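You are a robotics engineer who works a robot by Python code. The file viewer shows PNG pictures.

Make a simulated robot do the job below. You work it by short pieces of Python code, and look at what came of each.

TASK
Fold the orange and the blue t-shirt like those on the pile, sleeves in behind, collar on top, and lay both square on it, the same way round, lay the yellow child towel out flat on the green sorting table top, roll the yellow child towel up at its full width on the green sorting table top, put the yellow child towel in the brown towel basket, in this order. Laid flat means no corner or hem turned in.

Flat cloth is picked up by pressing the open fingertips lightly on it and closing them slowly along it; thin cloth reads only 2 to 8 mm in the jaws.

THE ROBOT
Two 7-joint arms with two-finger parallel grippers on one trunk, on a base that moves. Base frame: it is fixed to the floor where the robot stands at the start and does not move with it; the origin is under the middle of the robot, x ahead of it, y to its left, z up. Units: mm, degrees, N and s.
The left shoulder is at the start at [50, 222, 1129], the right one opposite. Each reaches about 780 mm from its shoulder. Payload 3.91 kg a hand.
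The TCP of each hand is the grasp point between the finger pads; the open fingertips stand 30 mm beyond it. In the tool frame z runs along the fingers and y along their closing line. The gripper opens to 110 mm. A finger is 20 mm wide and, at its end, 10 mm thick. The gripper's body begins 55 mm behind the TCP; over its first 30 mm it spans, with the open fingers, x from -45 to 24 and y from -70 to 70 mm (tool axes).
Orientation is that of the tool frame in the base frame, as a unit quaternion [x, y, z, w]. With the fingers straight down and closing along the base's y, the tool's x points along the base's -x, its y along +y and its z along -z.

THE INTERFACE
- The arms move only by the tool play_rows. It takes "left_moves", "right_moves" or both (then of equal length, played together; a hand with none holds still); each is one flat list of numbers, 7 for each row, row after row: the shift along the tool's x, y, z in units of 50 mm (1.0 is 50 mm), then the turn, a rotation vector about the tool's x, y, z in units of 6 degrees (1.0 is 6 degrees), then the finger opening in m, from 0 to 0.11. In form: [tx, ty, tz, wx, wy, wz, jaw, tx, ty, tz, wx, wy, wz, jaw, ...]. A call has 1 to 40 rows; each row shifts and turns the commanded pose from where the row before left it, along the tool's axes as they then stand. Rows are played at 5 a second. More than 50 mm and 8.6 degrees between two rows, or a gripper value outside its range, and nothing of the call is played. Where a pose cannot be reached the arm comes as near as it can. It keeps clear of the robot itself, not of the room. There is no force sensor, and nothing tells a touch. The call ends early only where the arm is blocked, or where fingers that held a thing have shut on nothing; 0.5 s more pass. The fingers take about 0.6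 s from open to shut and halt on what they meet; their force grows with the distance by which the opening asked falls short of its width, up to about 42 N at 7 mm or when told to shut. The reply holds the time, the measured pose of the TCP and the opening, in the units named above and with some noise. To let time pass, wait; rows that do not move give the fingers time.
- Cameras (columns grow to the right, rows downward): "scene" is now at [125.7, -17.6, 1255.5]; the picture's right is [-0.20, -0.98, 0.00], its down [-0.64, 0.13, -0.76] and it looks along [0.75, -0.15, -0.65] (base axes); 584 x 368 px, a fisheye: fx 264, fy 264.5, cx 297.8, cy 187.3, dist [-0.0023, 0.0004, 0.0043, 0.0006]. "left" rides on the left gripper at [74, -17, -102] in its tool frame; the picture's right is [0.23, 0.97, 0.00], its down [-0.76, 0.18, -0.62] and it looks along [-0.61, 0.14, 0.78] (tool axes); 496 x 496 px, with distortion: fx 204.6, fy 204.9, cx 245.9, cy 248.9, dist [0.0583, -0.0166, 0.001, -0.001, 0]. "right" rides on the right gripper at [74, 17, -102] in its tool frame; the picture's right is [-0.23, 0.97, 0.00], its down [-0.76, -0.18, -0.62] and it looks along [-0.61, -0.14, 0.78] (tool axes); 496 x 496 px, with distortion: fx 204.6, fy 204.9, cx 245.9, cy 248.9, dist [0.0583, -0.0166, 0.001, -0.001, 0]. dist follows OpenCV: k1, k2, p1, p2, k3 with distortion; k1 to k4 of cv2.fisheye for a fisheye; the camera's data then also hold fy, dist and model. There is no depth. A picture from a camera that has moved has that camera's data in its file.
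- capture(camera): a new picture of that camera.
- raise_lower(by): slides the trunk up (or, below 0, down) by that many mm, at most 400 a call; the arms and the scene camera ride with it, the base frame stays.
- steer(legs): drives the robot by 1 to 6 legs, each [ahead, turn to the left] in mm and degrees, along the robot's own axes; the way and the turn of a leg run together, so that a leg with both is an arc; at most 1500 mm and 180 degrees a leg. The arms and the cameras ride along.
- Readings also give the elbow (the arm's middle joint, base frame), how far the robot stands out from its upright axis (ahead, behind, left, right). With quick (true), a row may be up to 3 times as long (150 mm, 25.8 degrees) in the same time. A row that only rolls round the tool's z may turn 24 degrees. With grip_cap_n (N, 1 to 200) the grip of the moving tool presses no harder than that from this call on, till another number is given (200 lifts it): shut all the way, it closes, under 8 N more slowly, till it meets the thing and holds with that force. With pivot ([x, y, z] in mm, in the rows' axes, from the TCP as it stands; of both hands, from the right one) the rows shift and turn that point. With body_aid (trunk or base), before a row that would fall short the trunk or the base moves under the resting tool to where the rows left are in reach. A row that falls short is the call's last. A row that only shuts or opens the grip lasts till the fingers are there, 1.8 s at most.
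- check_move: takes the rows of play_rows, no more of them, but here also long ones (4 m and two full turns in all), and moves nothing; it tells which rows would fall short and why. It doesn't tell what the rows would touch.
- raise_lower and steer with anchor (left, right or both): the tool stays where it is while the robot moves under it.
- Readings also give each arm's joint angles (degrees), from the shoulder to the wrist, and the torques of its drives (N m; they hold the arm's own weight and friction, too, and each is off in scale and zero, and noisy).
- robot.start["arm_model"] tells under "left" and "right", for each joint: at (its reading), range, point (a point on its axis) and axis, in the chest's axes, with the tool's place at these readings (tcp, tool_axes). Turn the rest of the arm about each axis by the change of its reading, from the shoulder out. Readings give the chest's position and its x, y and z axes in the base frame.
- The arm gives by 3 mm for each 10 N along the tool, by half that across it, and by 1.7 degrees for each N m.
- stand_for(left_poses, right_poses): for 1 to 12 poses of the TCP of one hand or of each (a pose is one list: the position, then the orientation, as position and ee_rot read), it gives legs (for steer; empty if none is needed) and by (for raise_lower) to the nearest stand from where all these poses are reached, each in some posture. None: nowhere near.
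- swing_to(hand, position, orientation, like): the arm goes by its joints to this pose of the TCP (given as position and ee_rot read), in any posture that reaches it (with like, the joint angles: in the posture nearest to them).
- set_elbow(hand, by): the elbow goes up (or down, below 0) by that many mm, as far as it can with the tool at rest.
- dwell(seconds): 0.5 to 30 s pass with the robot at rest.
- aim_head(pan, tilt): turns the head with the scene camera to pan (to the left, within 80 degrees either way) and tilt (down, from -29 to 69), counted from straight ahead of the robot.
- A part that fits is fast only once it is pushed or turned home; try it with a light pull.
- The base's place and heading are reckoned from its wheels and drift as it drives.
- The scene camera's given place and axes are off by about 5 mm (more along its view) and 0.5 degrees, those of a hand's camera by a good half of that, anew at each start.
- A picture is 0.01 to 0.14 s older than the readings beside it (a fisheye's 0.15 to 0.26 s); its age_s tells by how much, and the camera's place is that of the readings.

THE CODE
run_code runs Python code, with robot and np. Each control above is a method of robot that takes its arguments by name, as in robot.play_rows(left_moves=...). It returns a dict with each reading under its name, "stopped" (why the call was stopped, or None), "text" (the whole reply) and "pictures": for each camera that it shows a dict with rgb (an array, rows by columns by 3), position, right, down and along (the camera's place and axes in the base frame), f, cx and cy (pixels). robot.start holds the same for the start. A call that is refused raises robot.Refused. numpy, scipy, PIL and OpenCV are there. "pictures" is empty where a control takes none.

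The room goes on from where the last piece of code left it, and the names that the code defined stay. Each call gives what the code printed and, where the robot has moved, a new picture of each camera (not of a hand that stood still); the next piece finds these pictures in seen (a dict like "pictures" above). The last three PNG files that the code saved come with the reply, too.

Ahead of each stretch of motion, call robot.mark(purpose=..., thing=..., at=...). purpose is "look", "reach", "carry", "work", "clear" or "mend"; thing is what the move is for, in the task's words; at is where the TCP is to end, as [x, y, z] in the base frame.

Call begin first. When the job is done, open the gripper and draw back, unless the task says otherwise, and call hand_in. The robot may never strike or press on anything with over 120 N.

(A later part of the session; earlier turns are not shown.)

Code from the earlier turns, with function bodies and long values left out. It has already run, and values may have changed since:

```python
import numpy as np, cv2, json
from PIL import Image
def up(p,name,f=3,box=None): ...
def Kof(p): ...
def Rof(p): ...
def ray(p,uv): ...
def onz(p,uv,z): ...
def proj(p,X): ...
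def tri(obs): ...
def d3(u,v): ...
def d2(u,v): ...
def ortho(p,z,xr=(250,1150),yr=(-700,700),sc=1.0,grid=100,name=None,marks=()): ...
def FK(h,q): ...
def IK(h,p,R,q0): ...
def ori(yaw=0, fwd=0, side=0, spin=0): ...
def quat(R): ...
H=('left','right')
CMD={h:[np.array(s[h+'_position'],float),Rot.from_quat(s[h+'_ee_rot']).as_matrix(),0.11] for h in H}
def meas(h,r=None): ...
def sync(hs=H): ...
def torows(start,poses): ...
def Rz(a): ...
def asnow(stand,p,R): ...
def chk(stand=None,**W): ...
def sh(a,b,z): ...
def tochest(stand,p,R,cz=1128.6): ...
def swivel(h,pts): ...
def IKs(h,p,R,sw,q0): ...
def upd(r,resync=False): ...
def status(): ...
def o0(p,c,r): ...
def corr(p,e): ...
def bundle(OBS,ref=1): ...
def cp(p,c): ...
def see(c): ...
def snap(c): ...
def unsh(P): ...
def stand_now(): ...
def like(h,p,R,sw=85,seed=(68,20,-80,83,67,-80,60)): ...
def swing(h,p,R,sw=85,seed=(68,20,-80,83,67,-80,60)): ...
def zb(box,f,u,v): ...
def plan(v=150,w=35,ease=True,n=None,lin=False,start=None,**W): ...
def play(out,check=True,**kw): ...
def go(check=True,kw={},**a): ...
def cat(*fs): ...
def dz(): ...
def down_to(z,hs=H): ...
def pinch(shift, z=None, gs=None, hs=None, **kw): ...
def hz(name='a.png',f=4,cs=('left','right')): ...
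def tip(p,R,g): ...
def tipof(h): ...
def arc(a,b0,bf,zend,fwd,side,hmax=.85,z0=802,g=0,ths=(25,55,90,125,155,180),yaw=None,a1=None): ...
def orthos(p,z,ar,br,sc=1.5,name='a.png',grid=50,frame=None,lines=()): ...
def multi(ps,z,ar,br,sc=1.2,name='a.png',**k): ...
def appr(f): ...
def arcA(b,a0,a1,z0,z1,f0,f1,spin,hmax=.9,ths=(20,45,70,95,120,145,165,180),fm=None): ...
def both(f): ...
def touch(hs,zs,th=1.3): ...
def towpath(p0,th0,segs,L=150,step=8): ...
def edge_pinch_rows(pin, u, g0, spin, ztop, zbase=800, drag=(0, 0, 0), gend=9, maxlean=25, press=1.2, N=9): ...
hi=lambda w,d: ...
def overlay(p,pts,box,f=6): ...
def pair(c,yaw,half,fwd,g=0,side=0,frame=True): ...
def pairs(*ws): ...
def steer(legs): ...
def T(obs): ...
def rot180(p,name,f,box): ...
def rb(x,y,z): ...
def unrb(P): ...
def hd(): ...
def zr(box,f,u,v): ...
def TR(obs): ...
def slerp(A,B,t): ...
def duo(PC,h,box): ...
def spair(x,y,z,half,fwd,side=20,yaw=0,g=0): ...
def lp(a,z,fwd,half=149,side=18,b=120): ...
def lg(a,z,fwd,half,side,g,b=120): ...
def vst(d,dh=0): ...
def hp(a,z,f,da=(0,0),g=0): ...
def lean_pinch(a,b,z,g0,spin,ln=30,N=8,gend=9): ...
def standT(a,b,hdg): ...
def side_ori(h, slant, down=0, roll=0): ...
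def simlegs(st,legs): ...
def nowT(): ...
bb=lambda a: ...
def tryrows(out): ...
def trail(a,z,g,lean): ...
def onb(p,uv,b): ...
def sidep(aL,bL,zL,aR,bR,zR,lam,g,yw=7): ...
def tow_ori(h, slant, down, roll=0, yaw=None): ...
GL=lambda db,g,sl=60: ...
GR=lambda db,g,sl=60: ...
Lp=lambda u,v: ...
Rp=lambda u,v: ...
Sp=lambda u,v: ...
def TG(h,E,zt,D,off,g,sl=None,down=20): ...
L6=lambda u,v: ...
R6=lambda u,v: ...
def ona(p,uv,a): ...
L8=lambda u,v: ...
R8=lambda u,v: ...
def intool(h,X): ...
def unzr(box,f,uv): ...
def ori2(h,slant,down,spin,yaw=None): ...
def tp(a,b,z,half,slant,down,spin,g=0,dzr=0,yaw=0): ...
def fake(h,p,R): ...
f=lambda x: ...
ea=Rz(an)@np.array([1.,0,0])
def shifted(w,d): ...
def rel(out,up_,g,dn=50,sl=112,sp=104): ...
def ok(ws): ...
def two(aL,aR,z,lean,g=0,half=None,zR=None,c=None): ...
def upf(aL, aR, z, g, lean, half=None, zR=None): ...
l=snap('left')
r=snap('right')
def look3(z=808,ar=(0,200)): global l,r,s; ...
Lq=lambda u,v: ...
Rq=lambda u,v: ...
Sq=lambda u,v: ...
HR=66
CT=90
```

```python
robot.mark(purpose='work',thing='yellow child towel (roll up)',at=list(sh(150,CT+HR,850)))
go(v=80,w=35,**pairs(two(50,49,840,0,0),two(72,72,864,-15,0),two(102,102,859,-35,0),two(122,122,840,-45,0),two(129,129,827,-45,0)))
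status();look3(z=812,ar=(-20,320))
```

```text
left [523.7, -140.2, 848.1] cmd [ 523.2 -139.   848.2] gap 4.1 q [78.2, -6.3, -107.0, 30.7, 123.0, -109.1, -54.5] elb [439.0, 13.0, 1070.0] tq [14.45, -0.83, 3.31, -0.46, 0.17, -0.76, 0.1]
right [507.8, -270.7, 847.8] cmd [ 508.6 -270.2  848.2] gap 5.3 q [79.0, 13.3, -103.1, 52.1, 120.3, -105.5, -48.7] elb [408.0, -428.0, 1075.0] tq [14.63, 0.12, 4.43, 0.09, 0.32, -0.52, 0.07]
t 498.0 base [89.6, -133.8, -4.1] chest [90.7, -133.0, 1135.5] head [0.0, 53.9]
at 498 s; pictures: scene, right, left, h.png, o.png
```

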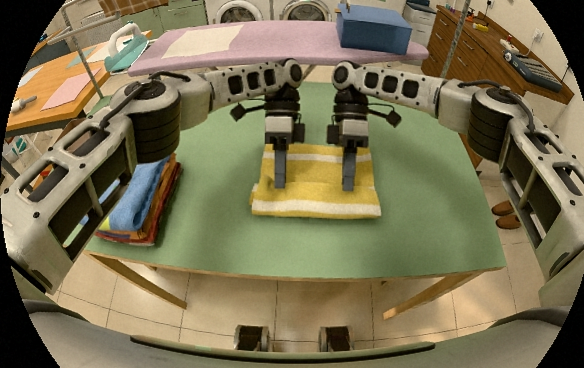

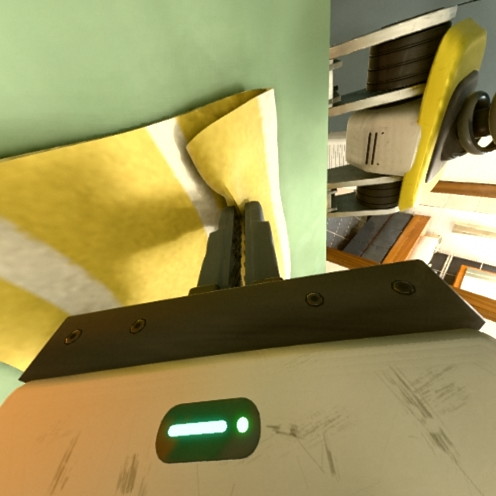

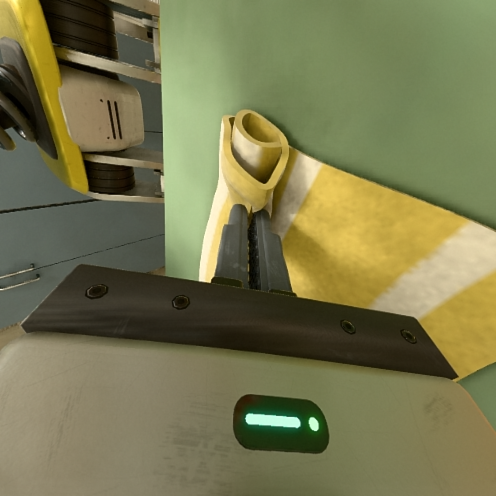

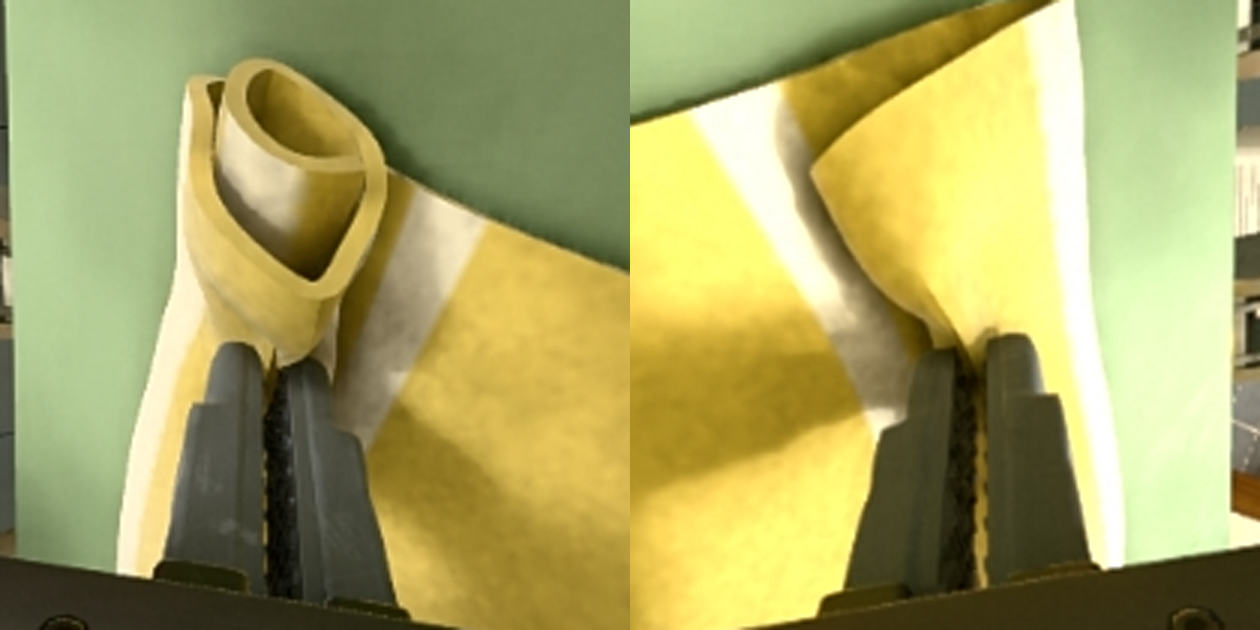

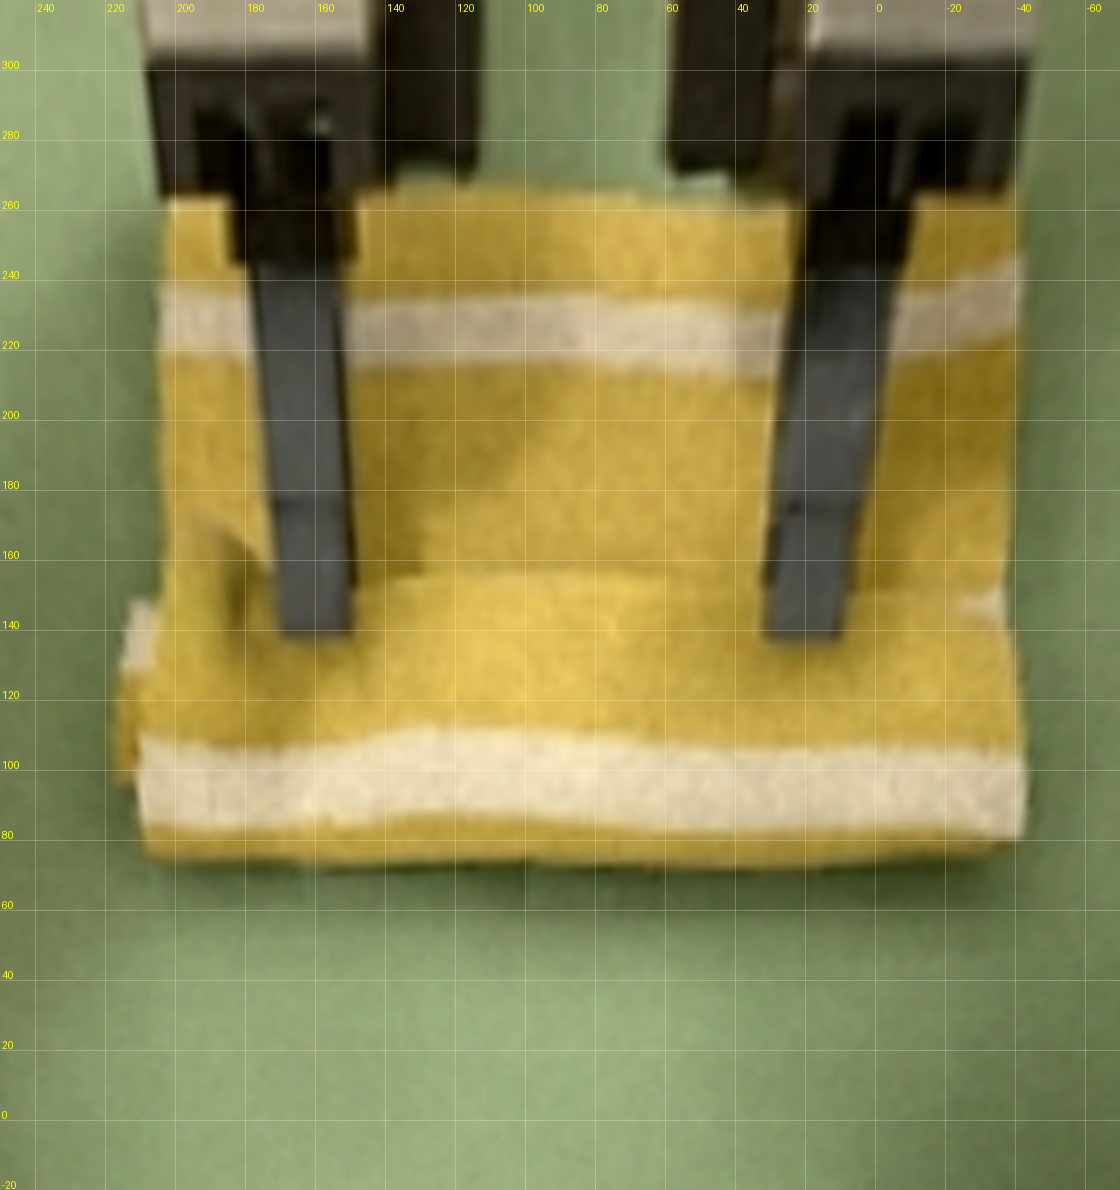

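```python
go(v=50,**pairs(two(104,104,823,-42,0)))
status();look3(z=812,ar=(-20,320))
```

```text
left [497.8, -136.8, 844.9] cmd [ 497.2 -136.1  845.3] gap 4.1 q [80.0, 2.8, -105.6, 51.8, 122.3, -100.6, -44.7] elb [448.0, 59.0, 1078.0] tq [13.89, 0.14, 5.02, 0.13, 0.26, -0.76, 0.06]
right [482.7, -268.3, 844.6] cmd [ 482.6 -267.3  845.3] gap 5.3 q [79.5, 19.2, -102.6, 66.1, 118.7, -99.5, -42.1] elb [400.0, -458.0, 1079.0] tq [12.83, -0.5, 4.95, -0.15, 0.45, -0.72, -0.01]
t 499.3 base [89.6, -133.8, -4.1] chest [90.8, -132.9, 1135.5] head [0.0, 53.9]
at 499 s; pictures: scene, right, left, h.png, o.png
```

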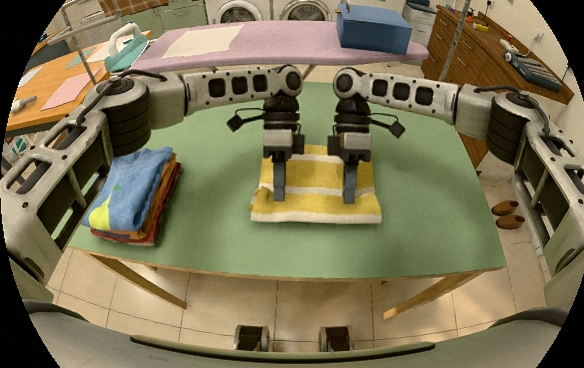

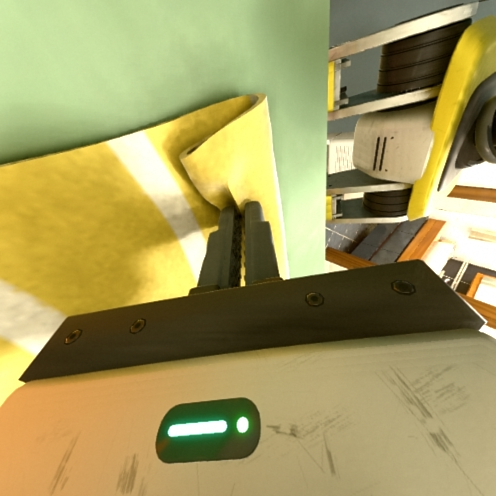

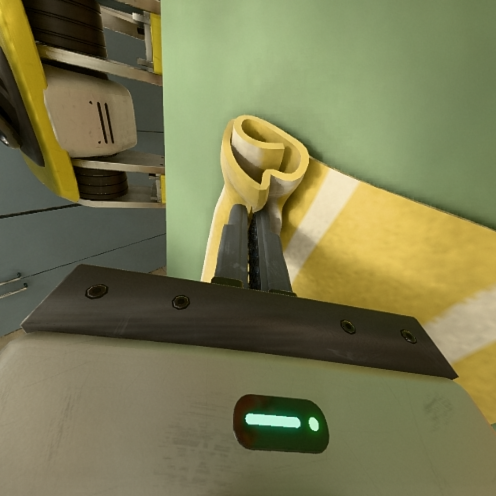

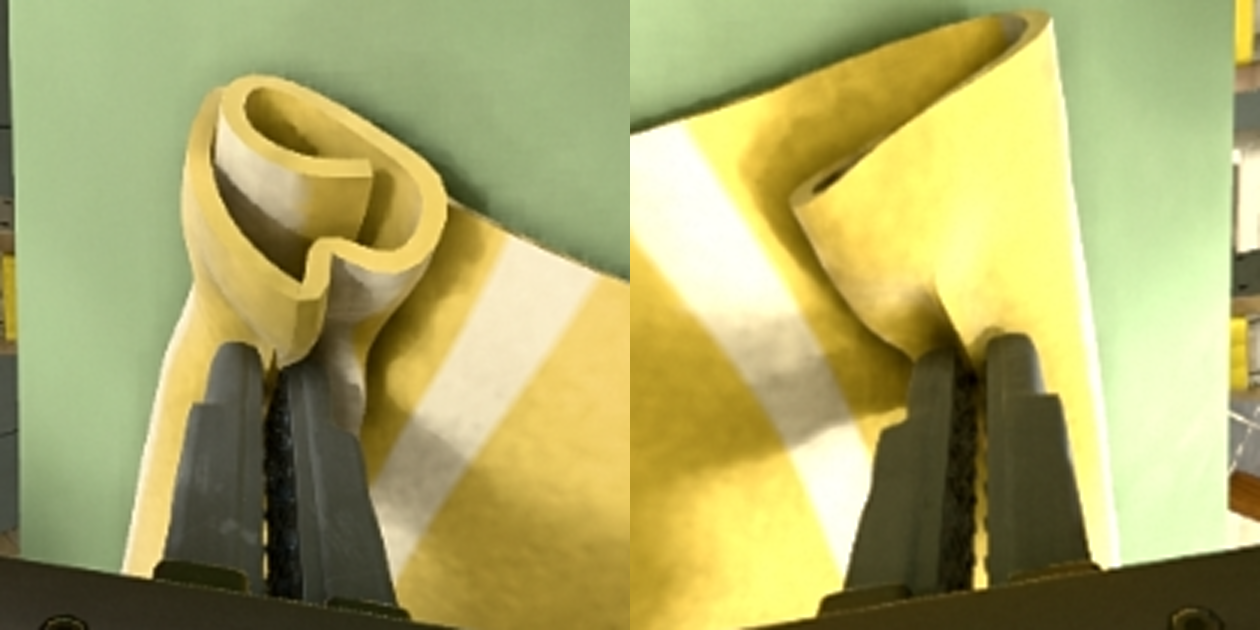

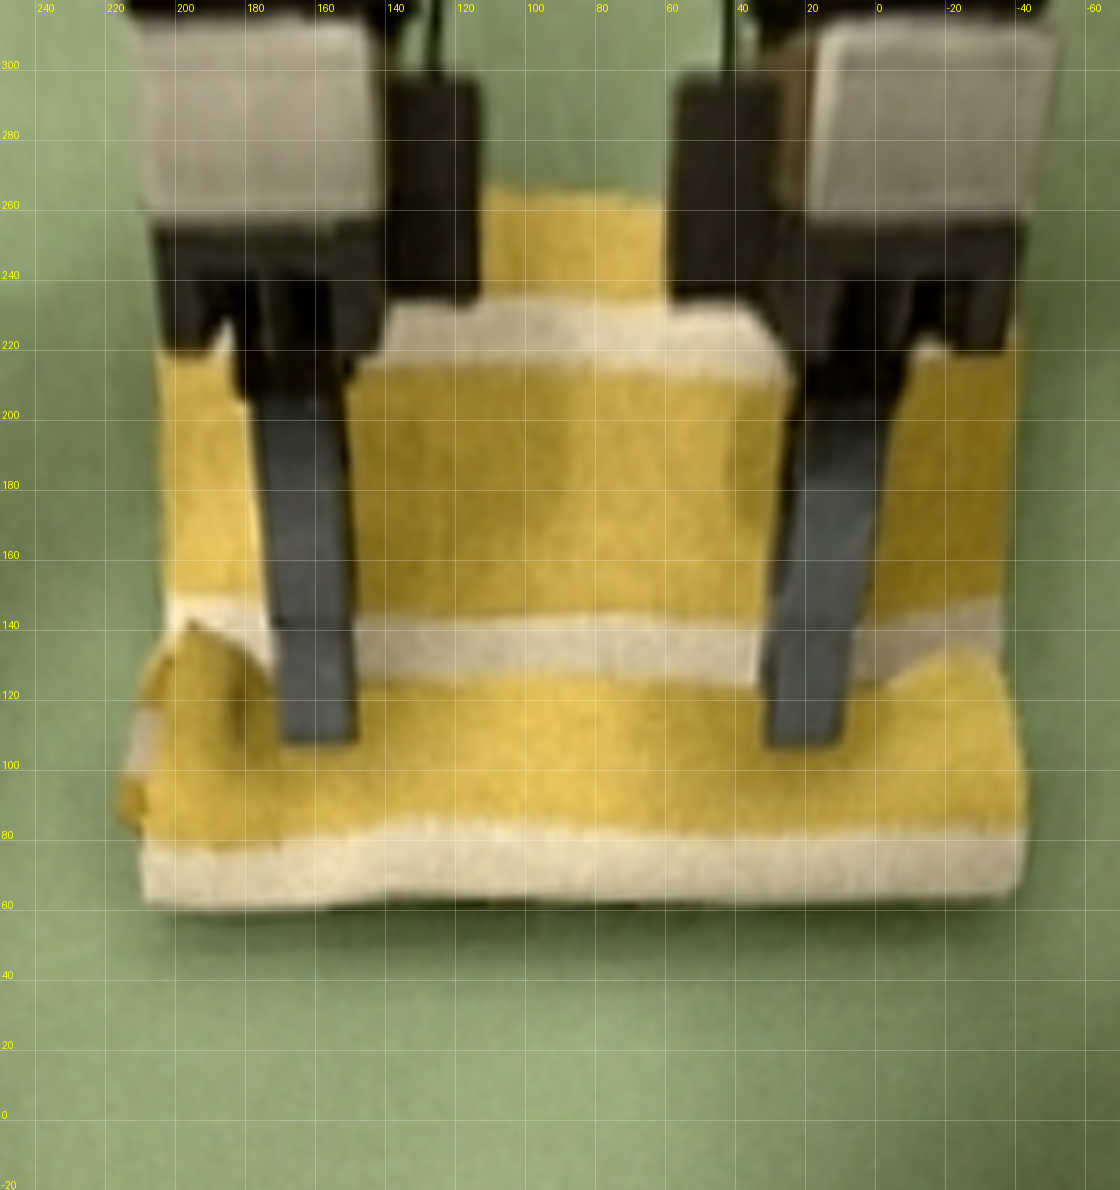

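```python
go(v=60,w=35,**pairs(upf(110,110,826,6,-40),upf(112,112,828,20,-28),upf(112,112,830,38,-14),two(120,120,850,-3,.044)))
status();look3(z=812,ar=(-20,320))
```

```text
left [494.9, -136.0, 879.7] cmd [ 494.7 -135.8  880. ] gap 44.2 q [97.5, 16.9, -109.7, 97.4, 98.2, -72.4, -14.8] elb [450.0, 133.0, 1158.0] tq [12.4, -0.15, 7.07, -0.97, 0.05, -0.12, -0.05]
right [479.6, -267.7, 879.2] cmd [ 480.1 -267.   880. ] gap 43.2 q [93.5, 33.2, -105.3, 107.2, 91.6, -77.2, -14.9] elb [372.0, -524.0, 1137.0] tq [11.0, -0.65, 6.05, -0.35, 0.11, -0.14, -0.08]
t 501.5 base [89.6, -133.8, -4.1] chest [90.8, -132.9, 1126.6] head [0.0, 53.9]
at 502 s; pictures: scene, right, left, h.png, o.png
```

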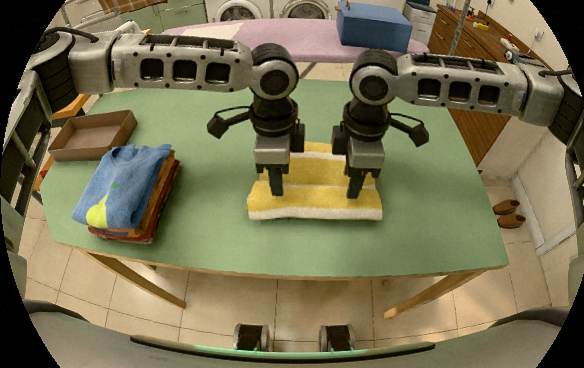

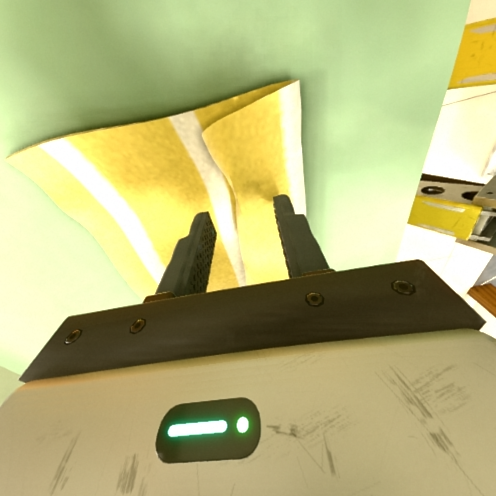

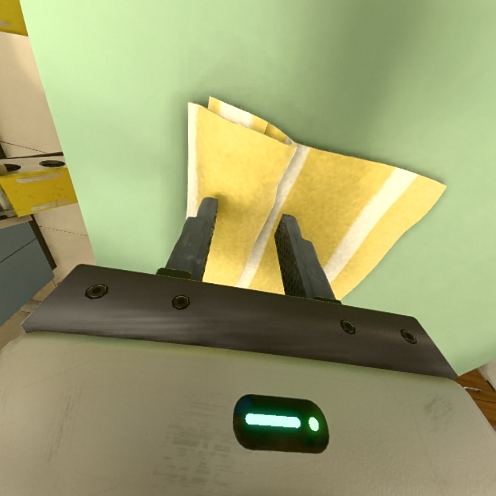

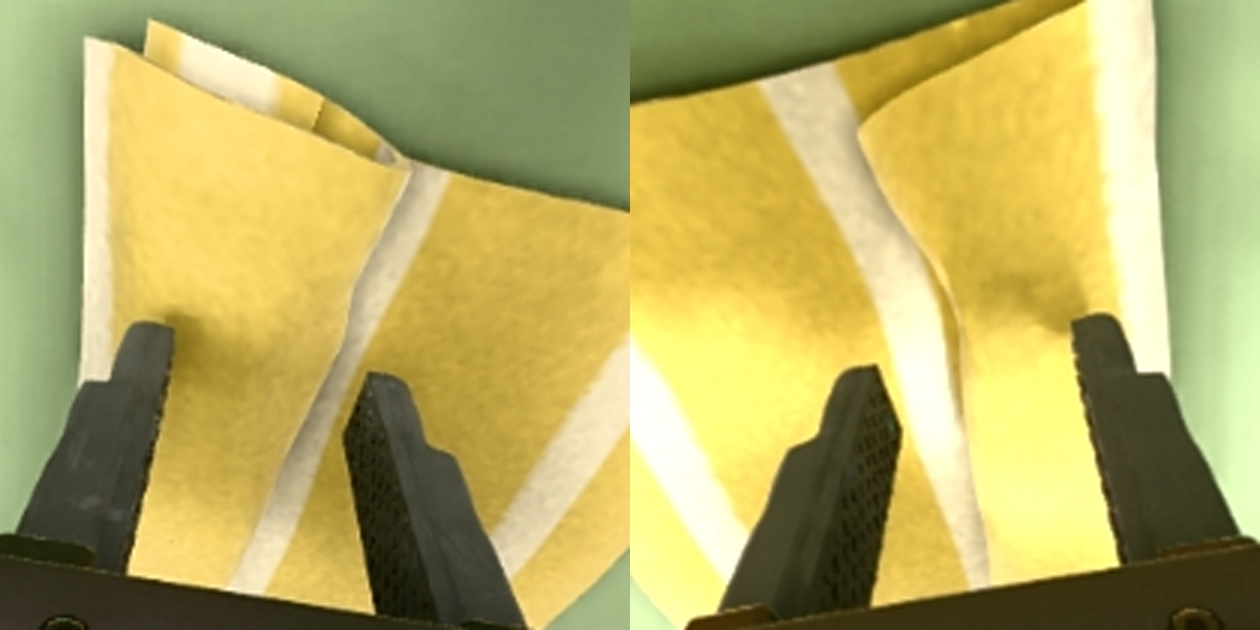

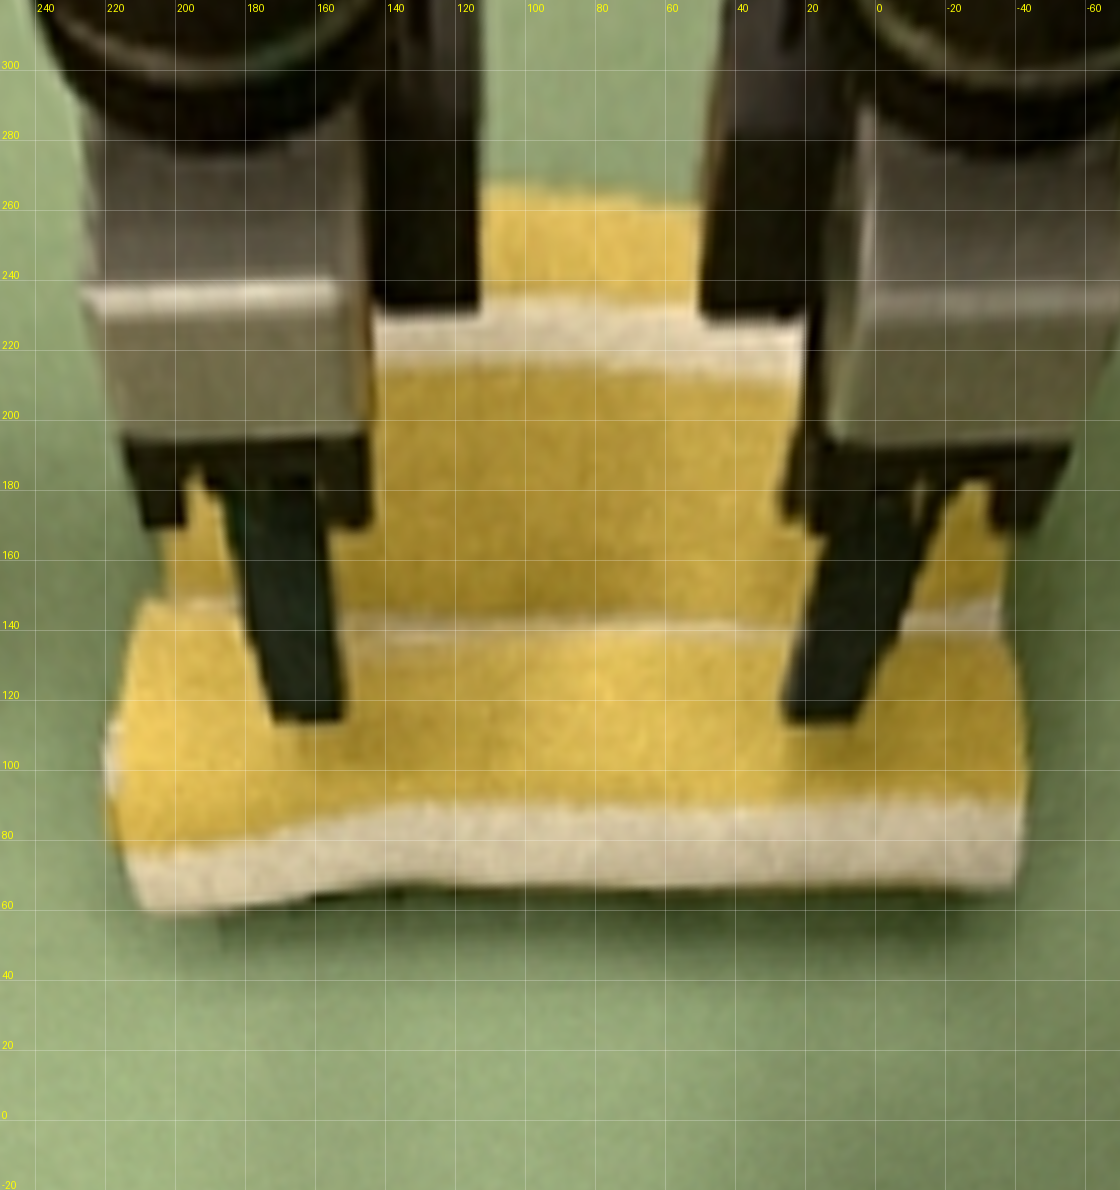

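```python
robot.mark(purpose='reach',thing='yellow child towel (rear edge of the roll)',at=list(sh(69,CT+HR,839)))
go(v=80,w=30,**pairs(two(92,93,850,10,.043),two(77,79,838,18,.042)))
status();look3(z=812,ar=(-20,320));multi([l,r],814,(20,200),(-50,230),2.8,'a.png',grid=20)
```

```text
left [441.7, -130.3, 865.9] cmd [ 441.2 -129.9  866.5] gap 41.3 q [100.9, 15.6, -116.9, 122.1, 67.6, -69.4, 19.9] elb [448.0, 127.0, 1173.0] tq [11.51, 1.18, 6.48, -0.41, -0.14, -0.2, -0.04]
right [427.7, -262.2, 865.5] cmd [ 428.6 -261.3  866.5] gap 43.2 q [93.1, 34.9, -111.9, 131.4, 60.1, -77.2, 14.6] elb [367.0, -531.0, 1133.0] tq [9.43, -0.68, 4.92, 0.48, -0.16, -0.15, -0.05]
t 503.0 base [89.6, -133.8, -4.1] chest [90.8, -132.7, 1126.6] head [0.0, 53.9]
at 503 s; pictures: scene, right, left, h.png, o.png, a.png
```

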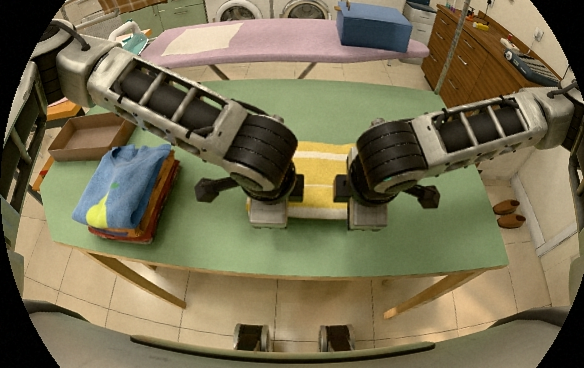

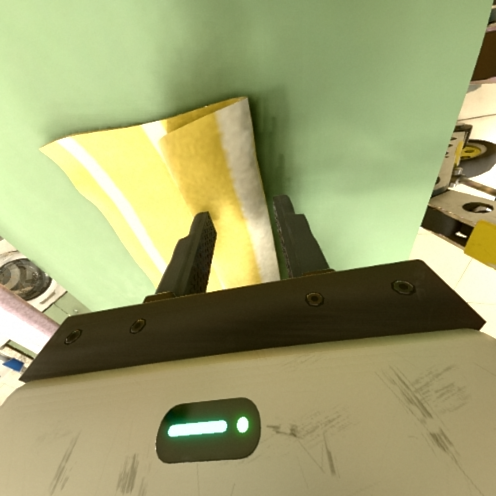

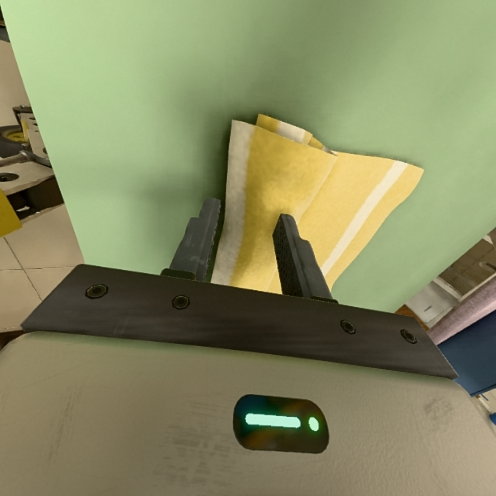

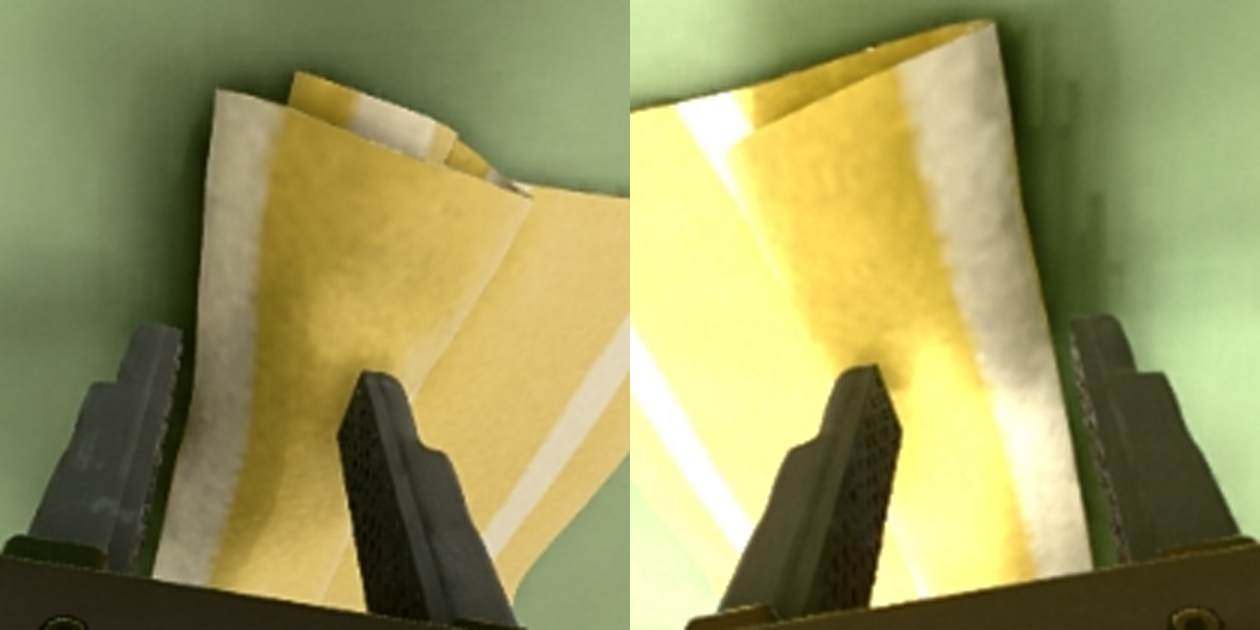

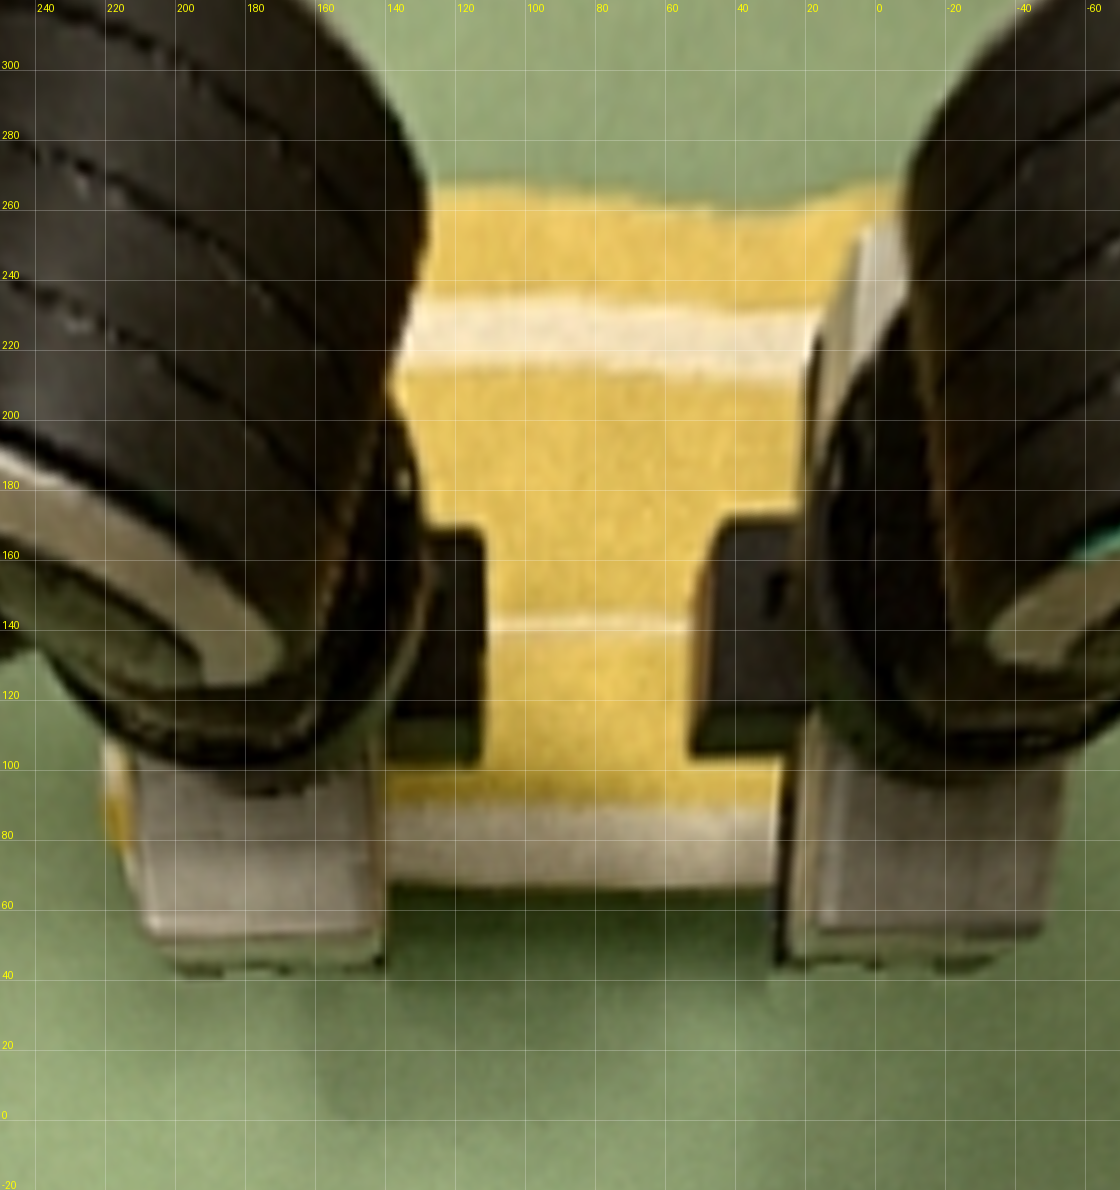

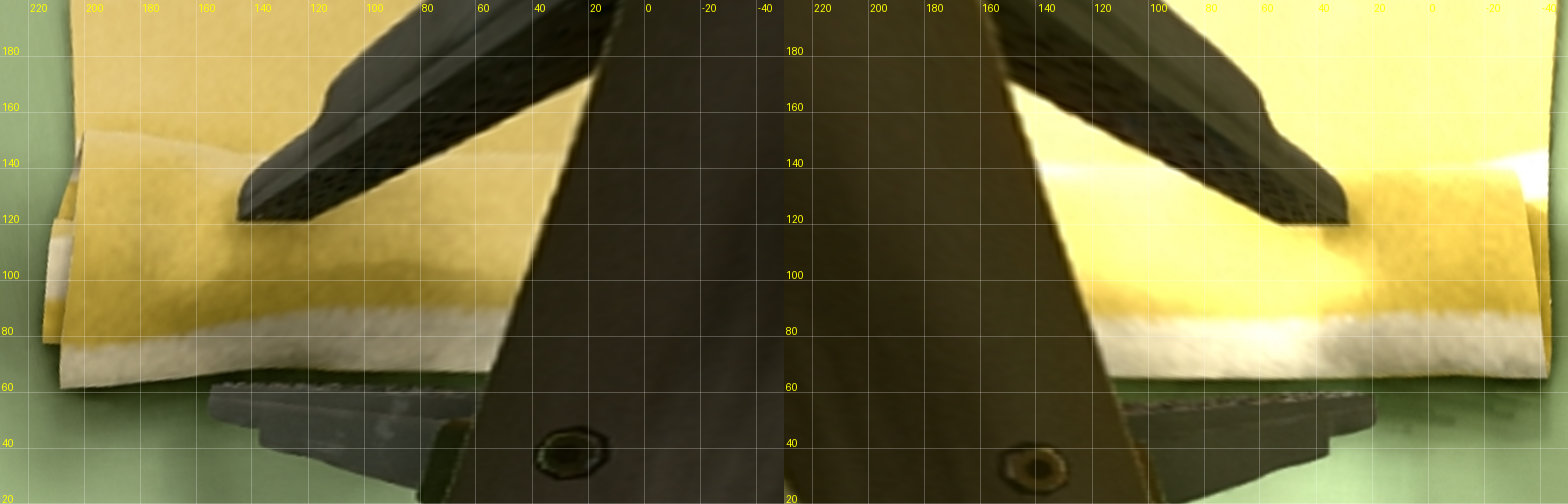

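```python
go(v=60,**pairs(two(80,80,811,18,.044)))
print({h:(meas(h)[0]-CMD[h][0]).round(1) for h in H})
pinch({h:ea*.98+[0,0,.2] for h in H})
status();look3(z=812,ar=(-20,320))
```

```text
{'left': array([ 0.5, -0.6, -0.3]), 'right': array([ 0. , -0.9, -0.1])}
left [461.1, -134.1, 846.0] cmd [ 463.6 -132.4  843.5] gap 8.4 q [98.2, 15.3, -119.1, 116.7, 65.6, -65.8, 17.1] elb [451.0, 125.0, 1161.0] tq [10.51, 2.28, 3.38, -1.68, -0.31, -0.63, -0.02]
right [446.7, -262.7, 846.3] cmd [ 449.  -263.6  843.5] gap 9.1 q [91.4, 33.9, -114.2, 126.0, 58.1, -73.2, 11.9] elb [370.0, -527.0, 1127.0] tq [8.44, 1.53, 2.51, -1.06, -0.37, -0.57, -0.05]
t 506.2 base [89.6, -133.8, -4.1] chest [89.4, -132.6, 1128.9] head [0.0, 53.9]
at 506 s; pictures: scene, right, left, h.png, o.png
```

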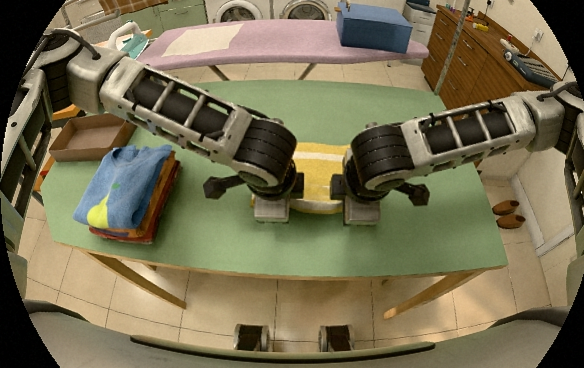

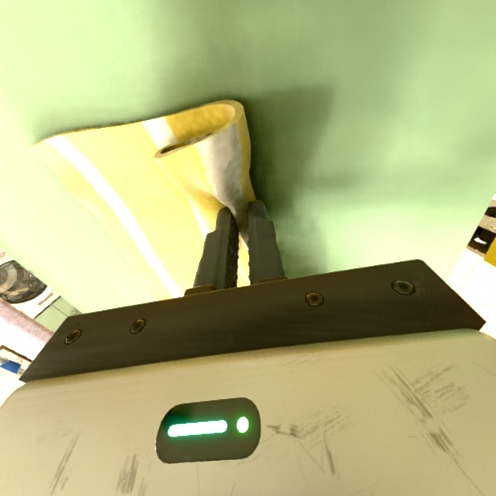

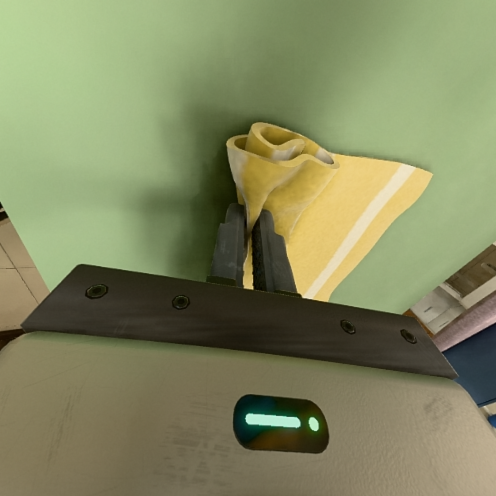

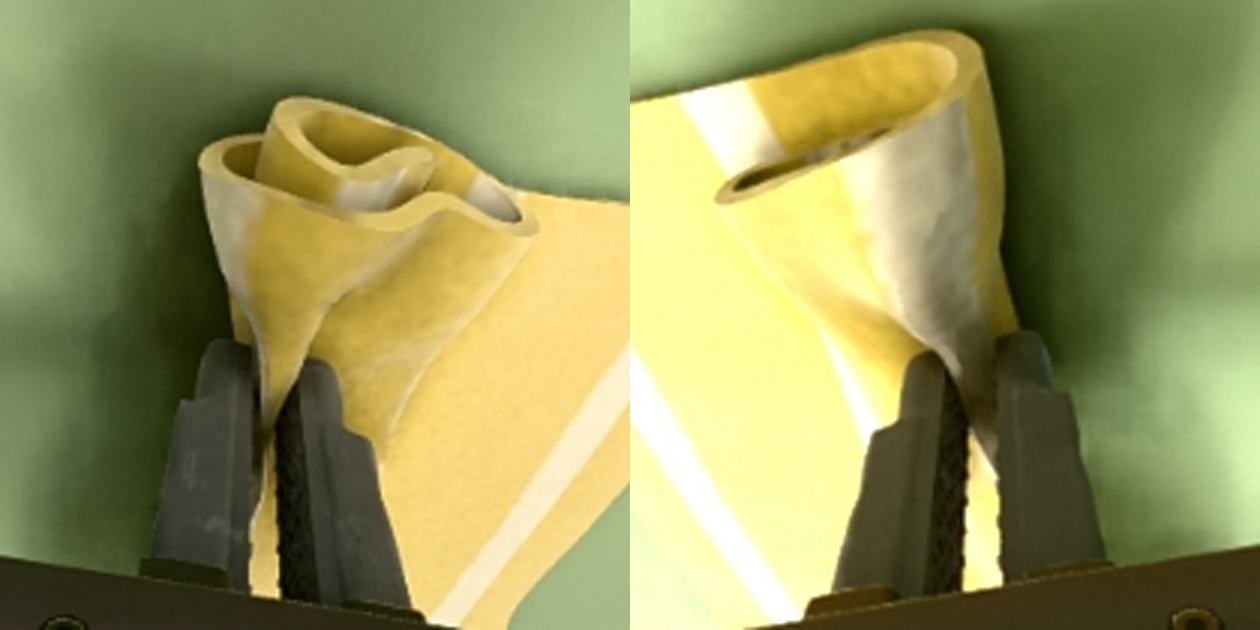

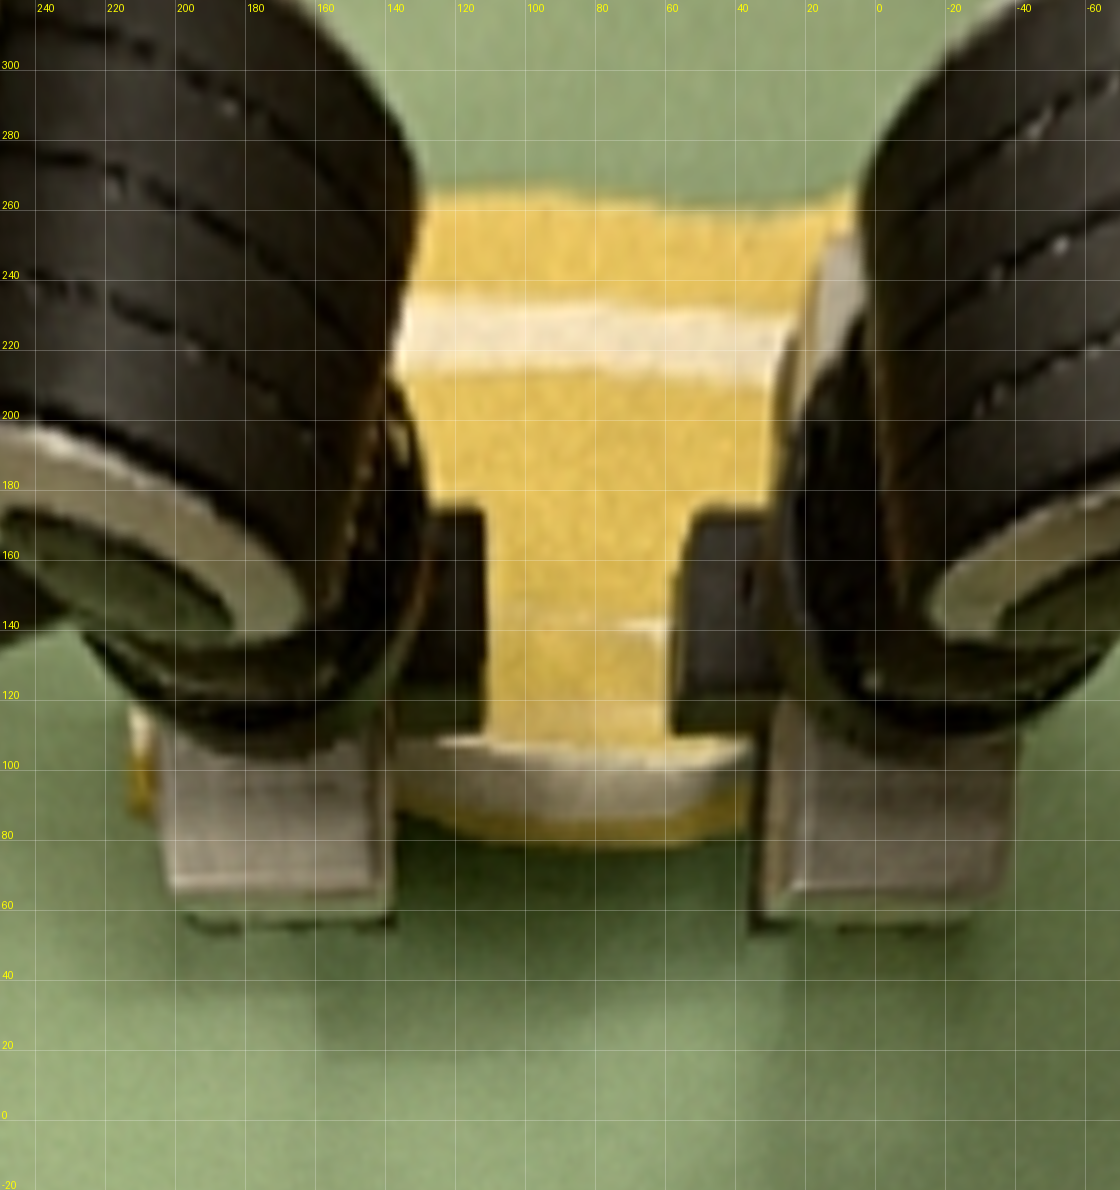

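```python
robot.mark(purpose='work',thing='yellow child towel (roll up)',at=list(sh(140,CT+HR,852)))
go(v=80,w=35,**pairs(two(99,99,842,2,0),two(104,104,864,-24,0),two(114,114,860,-44,0),two(118,118,843,-46,0),two(119,119,831,-44,0)))
status();look3(z=812,ar=(-20,320))
```

```text
left [513.6, -138.6, 852.1] cmd [ 512.8 -137.9  852.6] gap 7.7 q [80.4, -1.5, -106.2, 41.5, 124.3, -106.2, -49.2] elb [446.0, 37.0, 1074.0] tq [14.55, -0.65, 4.27, -0.28, 0.2, -0.64, 0.07]
right [497.5, -269.2, 851.2] cmd [ 498.2 -269.   852.6] gap 8.4 q [80.8, 16.2, -103.4, 59.3, 121.3, -103.4, -45.0] elb [406.0, -443.0, 1078.0] tq [14.09, 0.11, 4.82, -0.12, 0.28, -0.58, 0.05]
t 509.1 base [89.6, -133.8, -4.1] chest [90.7, -132.8, 1129.4] head [0.0, 53.9]
at 509 s; pictures: scene, right, left, h.png, o.png
```

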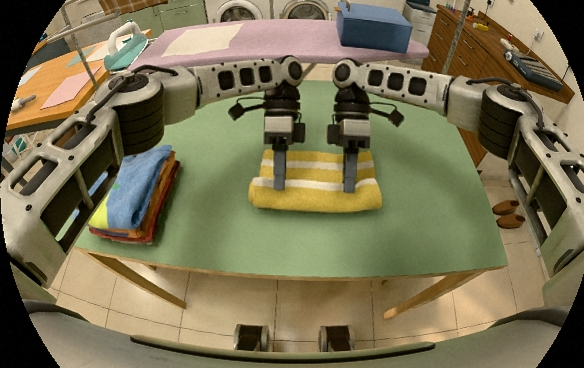

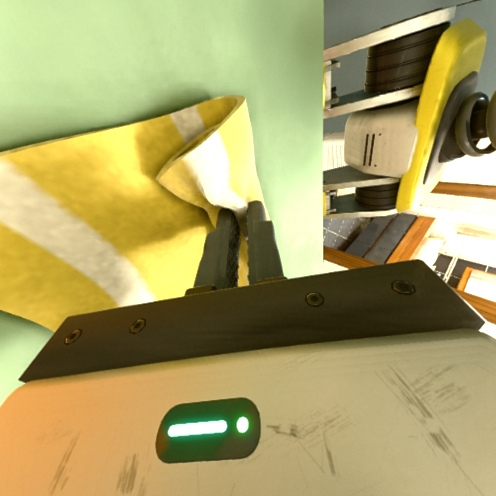

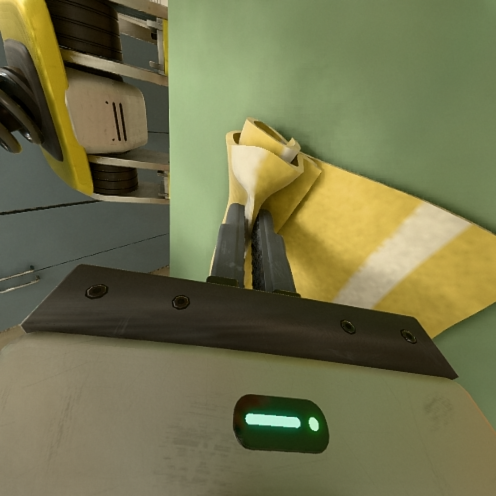

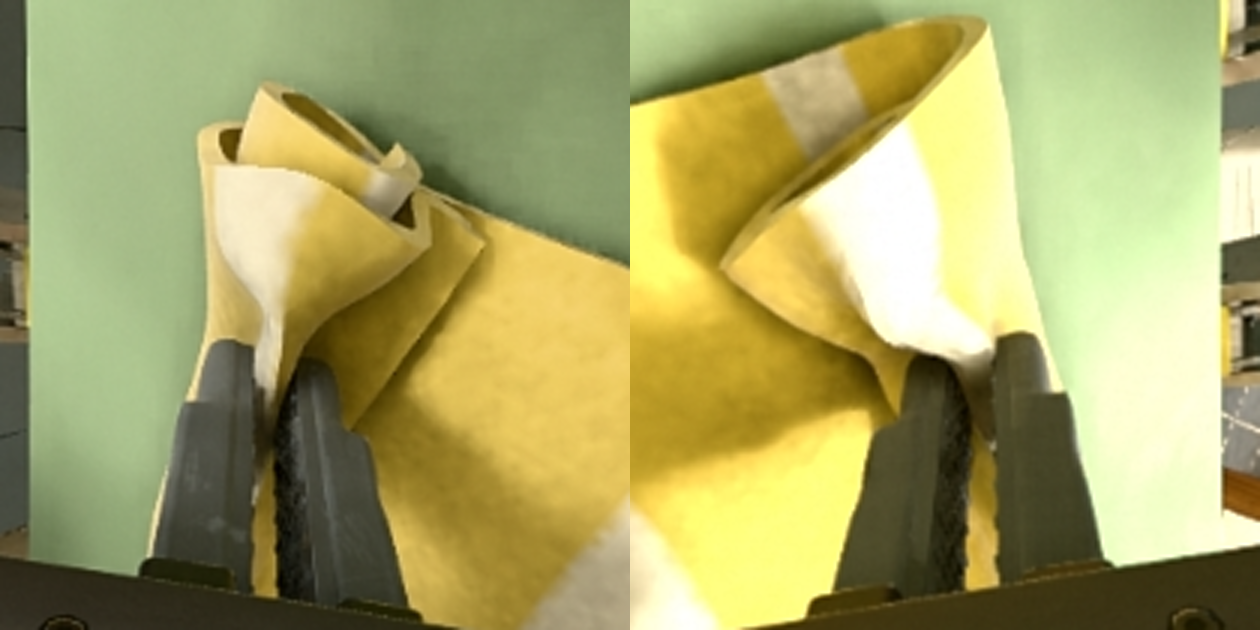

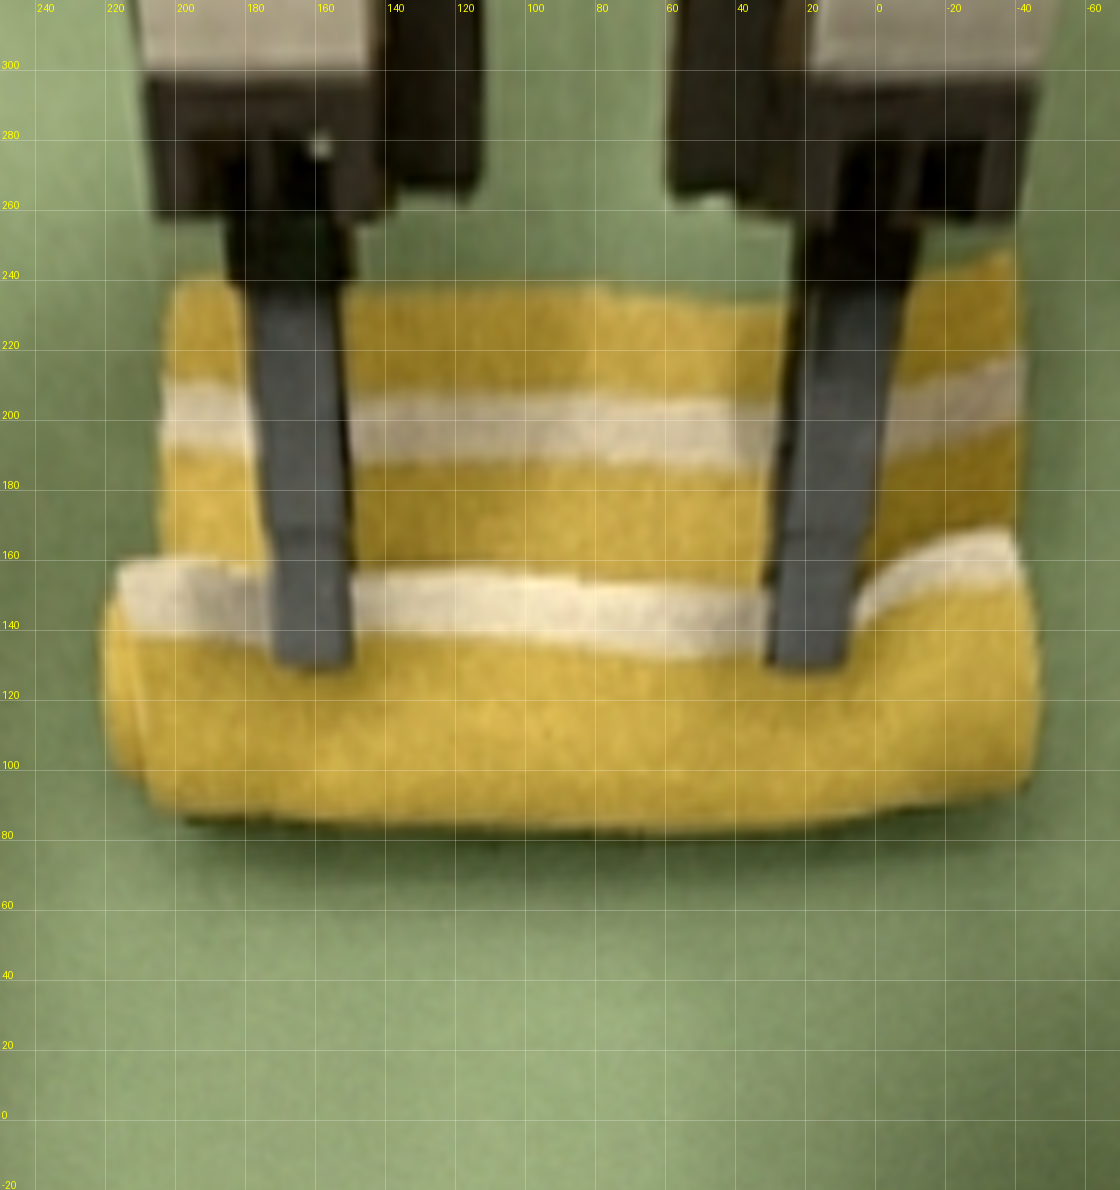

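```python
ims=[cv2.resize(p['rgb'][80:260,x0:x0+200],None,fx=4,fy=4,interpolation=cv2.INTER_CUBIC) for p,x0 in ((l,190),(r,110))]
Image.fromarray(np.hstack(ims)).save('b.png')
for nm,uv in dict(outer_nose=(228,134),core_nose=(248,118),hem=(292,139),lowfront=(321,171),topfront=(302,170),top=(234,146)).items():
    print(nm,[onb(l,uv,b) for b in (205,212,218)])
print(unsh(l['position']),unsh(r['position']))
```

```text
outer_nose [array([110., 205., 853.]), array([137., 212., 879.]), array([161., 218., 901.])]
core_nose [array([ 62., 205., 786.]), array([104., 212., 833.]), array([140., 218., 872.])]
hem [array([114., 205., 796.]), array([140., 212., 839.]), array([162., 218., 876.])]
lowfront [array([161., 205., 840.]), array([172., 212., 870.]), array([182., 218., 896.])]
topfront [array([157., 205., 852.]), array([170., 212., 878.]), array([181., 218., 901.])]
top [array([128., 205., 865.]), array([150., 212., 887.]), array([168., 218., 906.])]
[198.7 227.9 937.6] [195.7 -48.  936.7]
at 509 s; pictures: b.png
```

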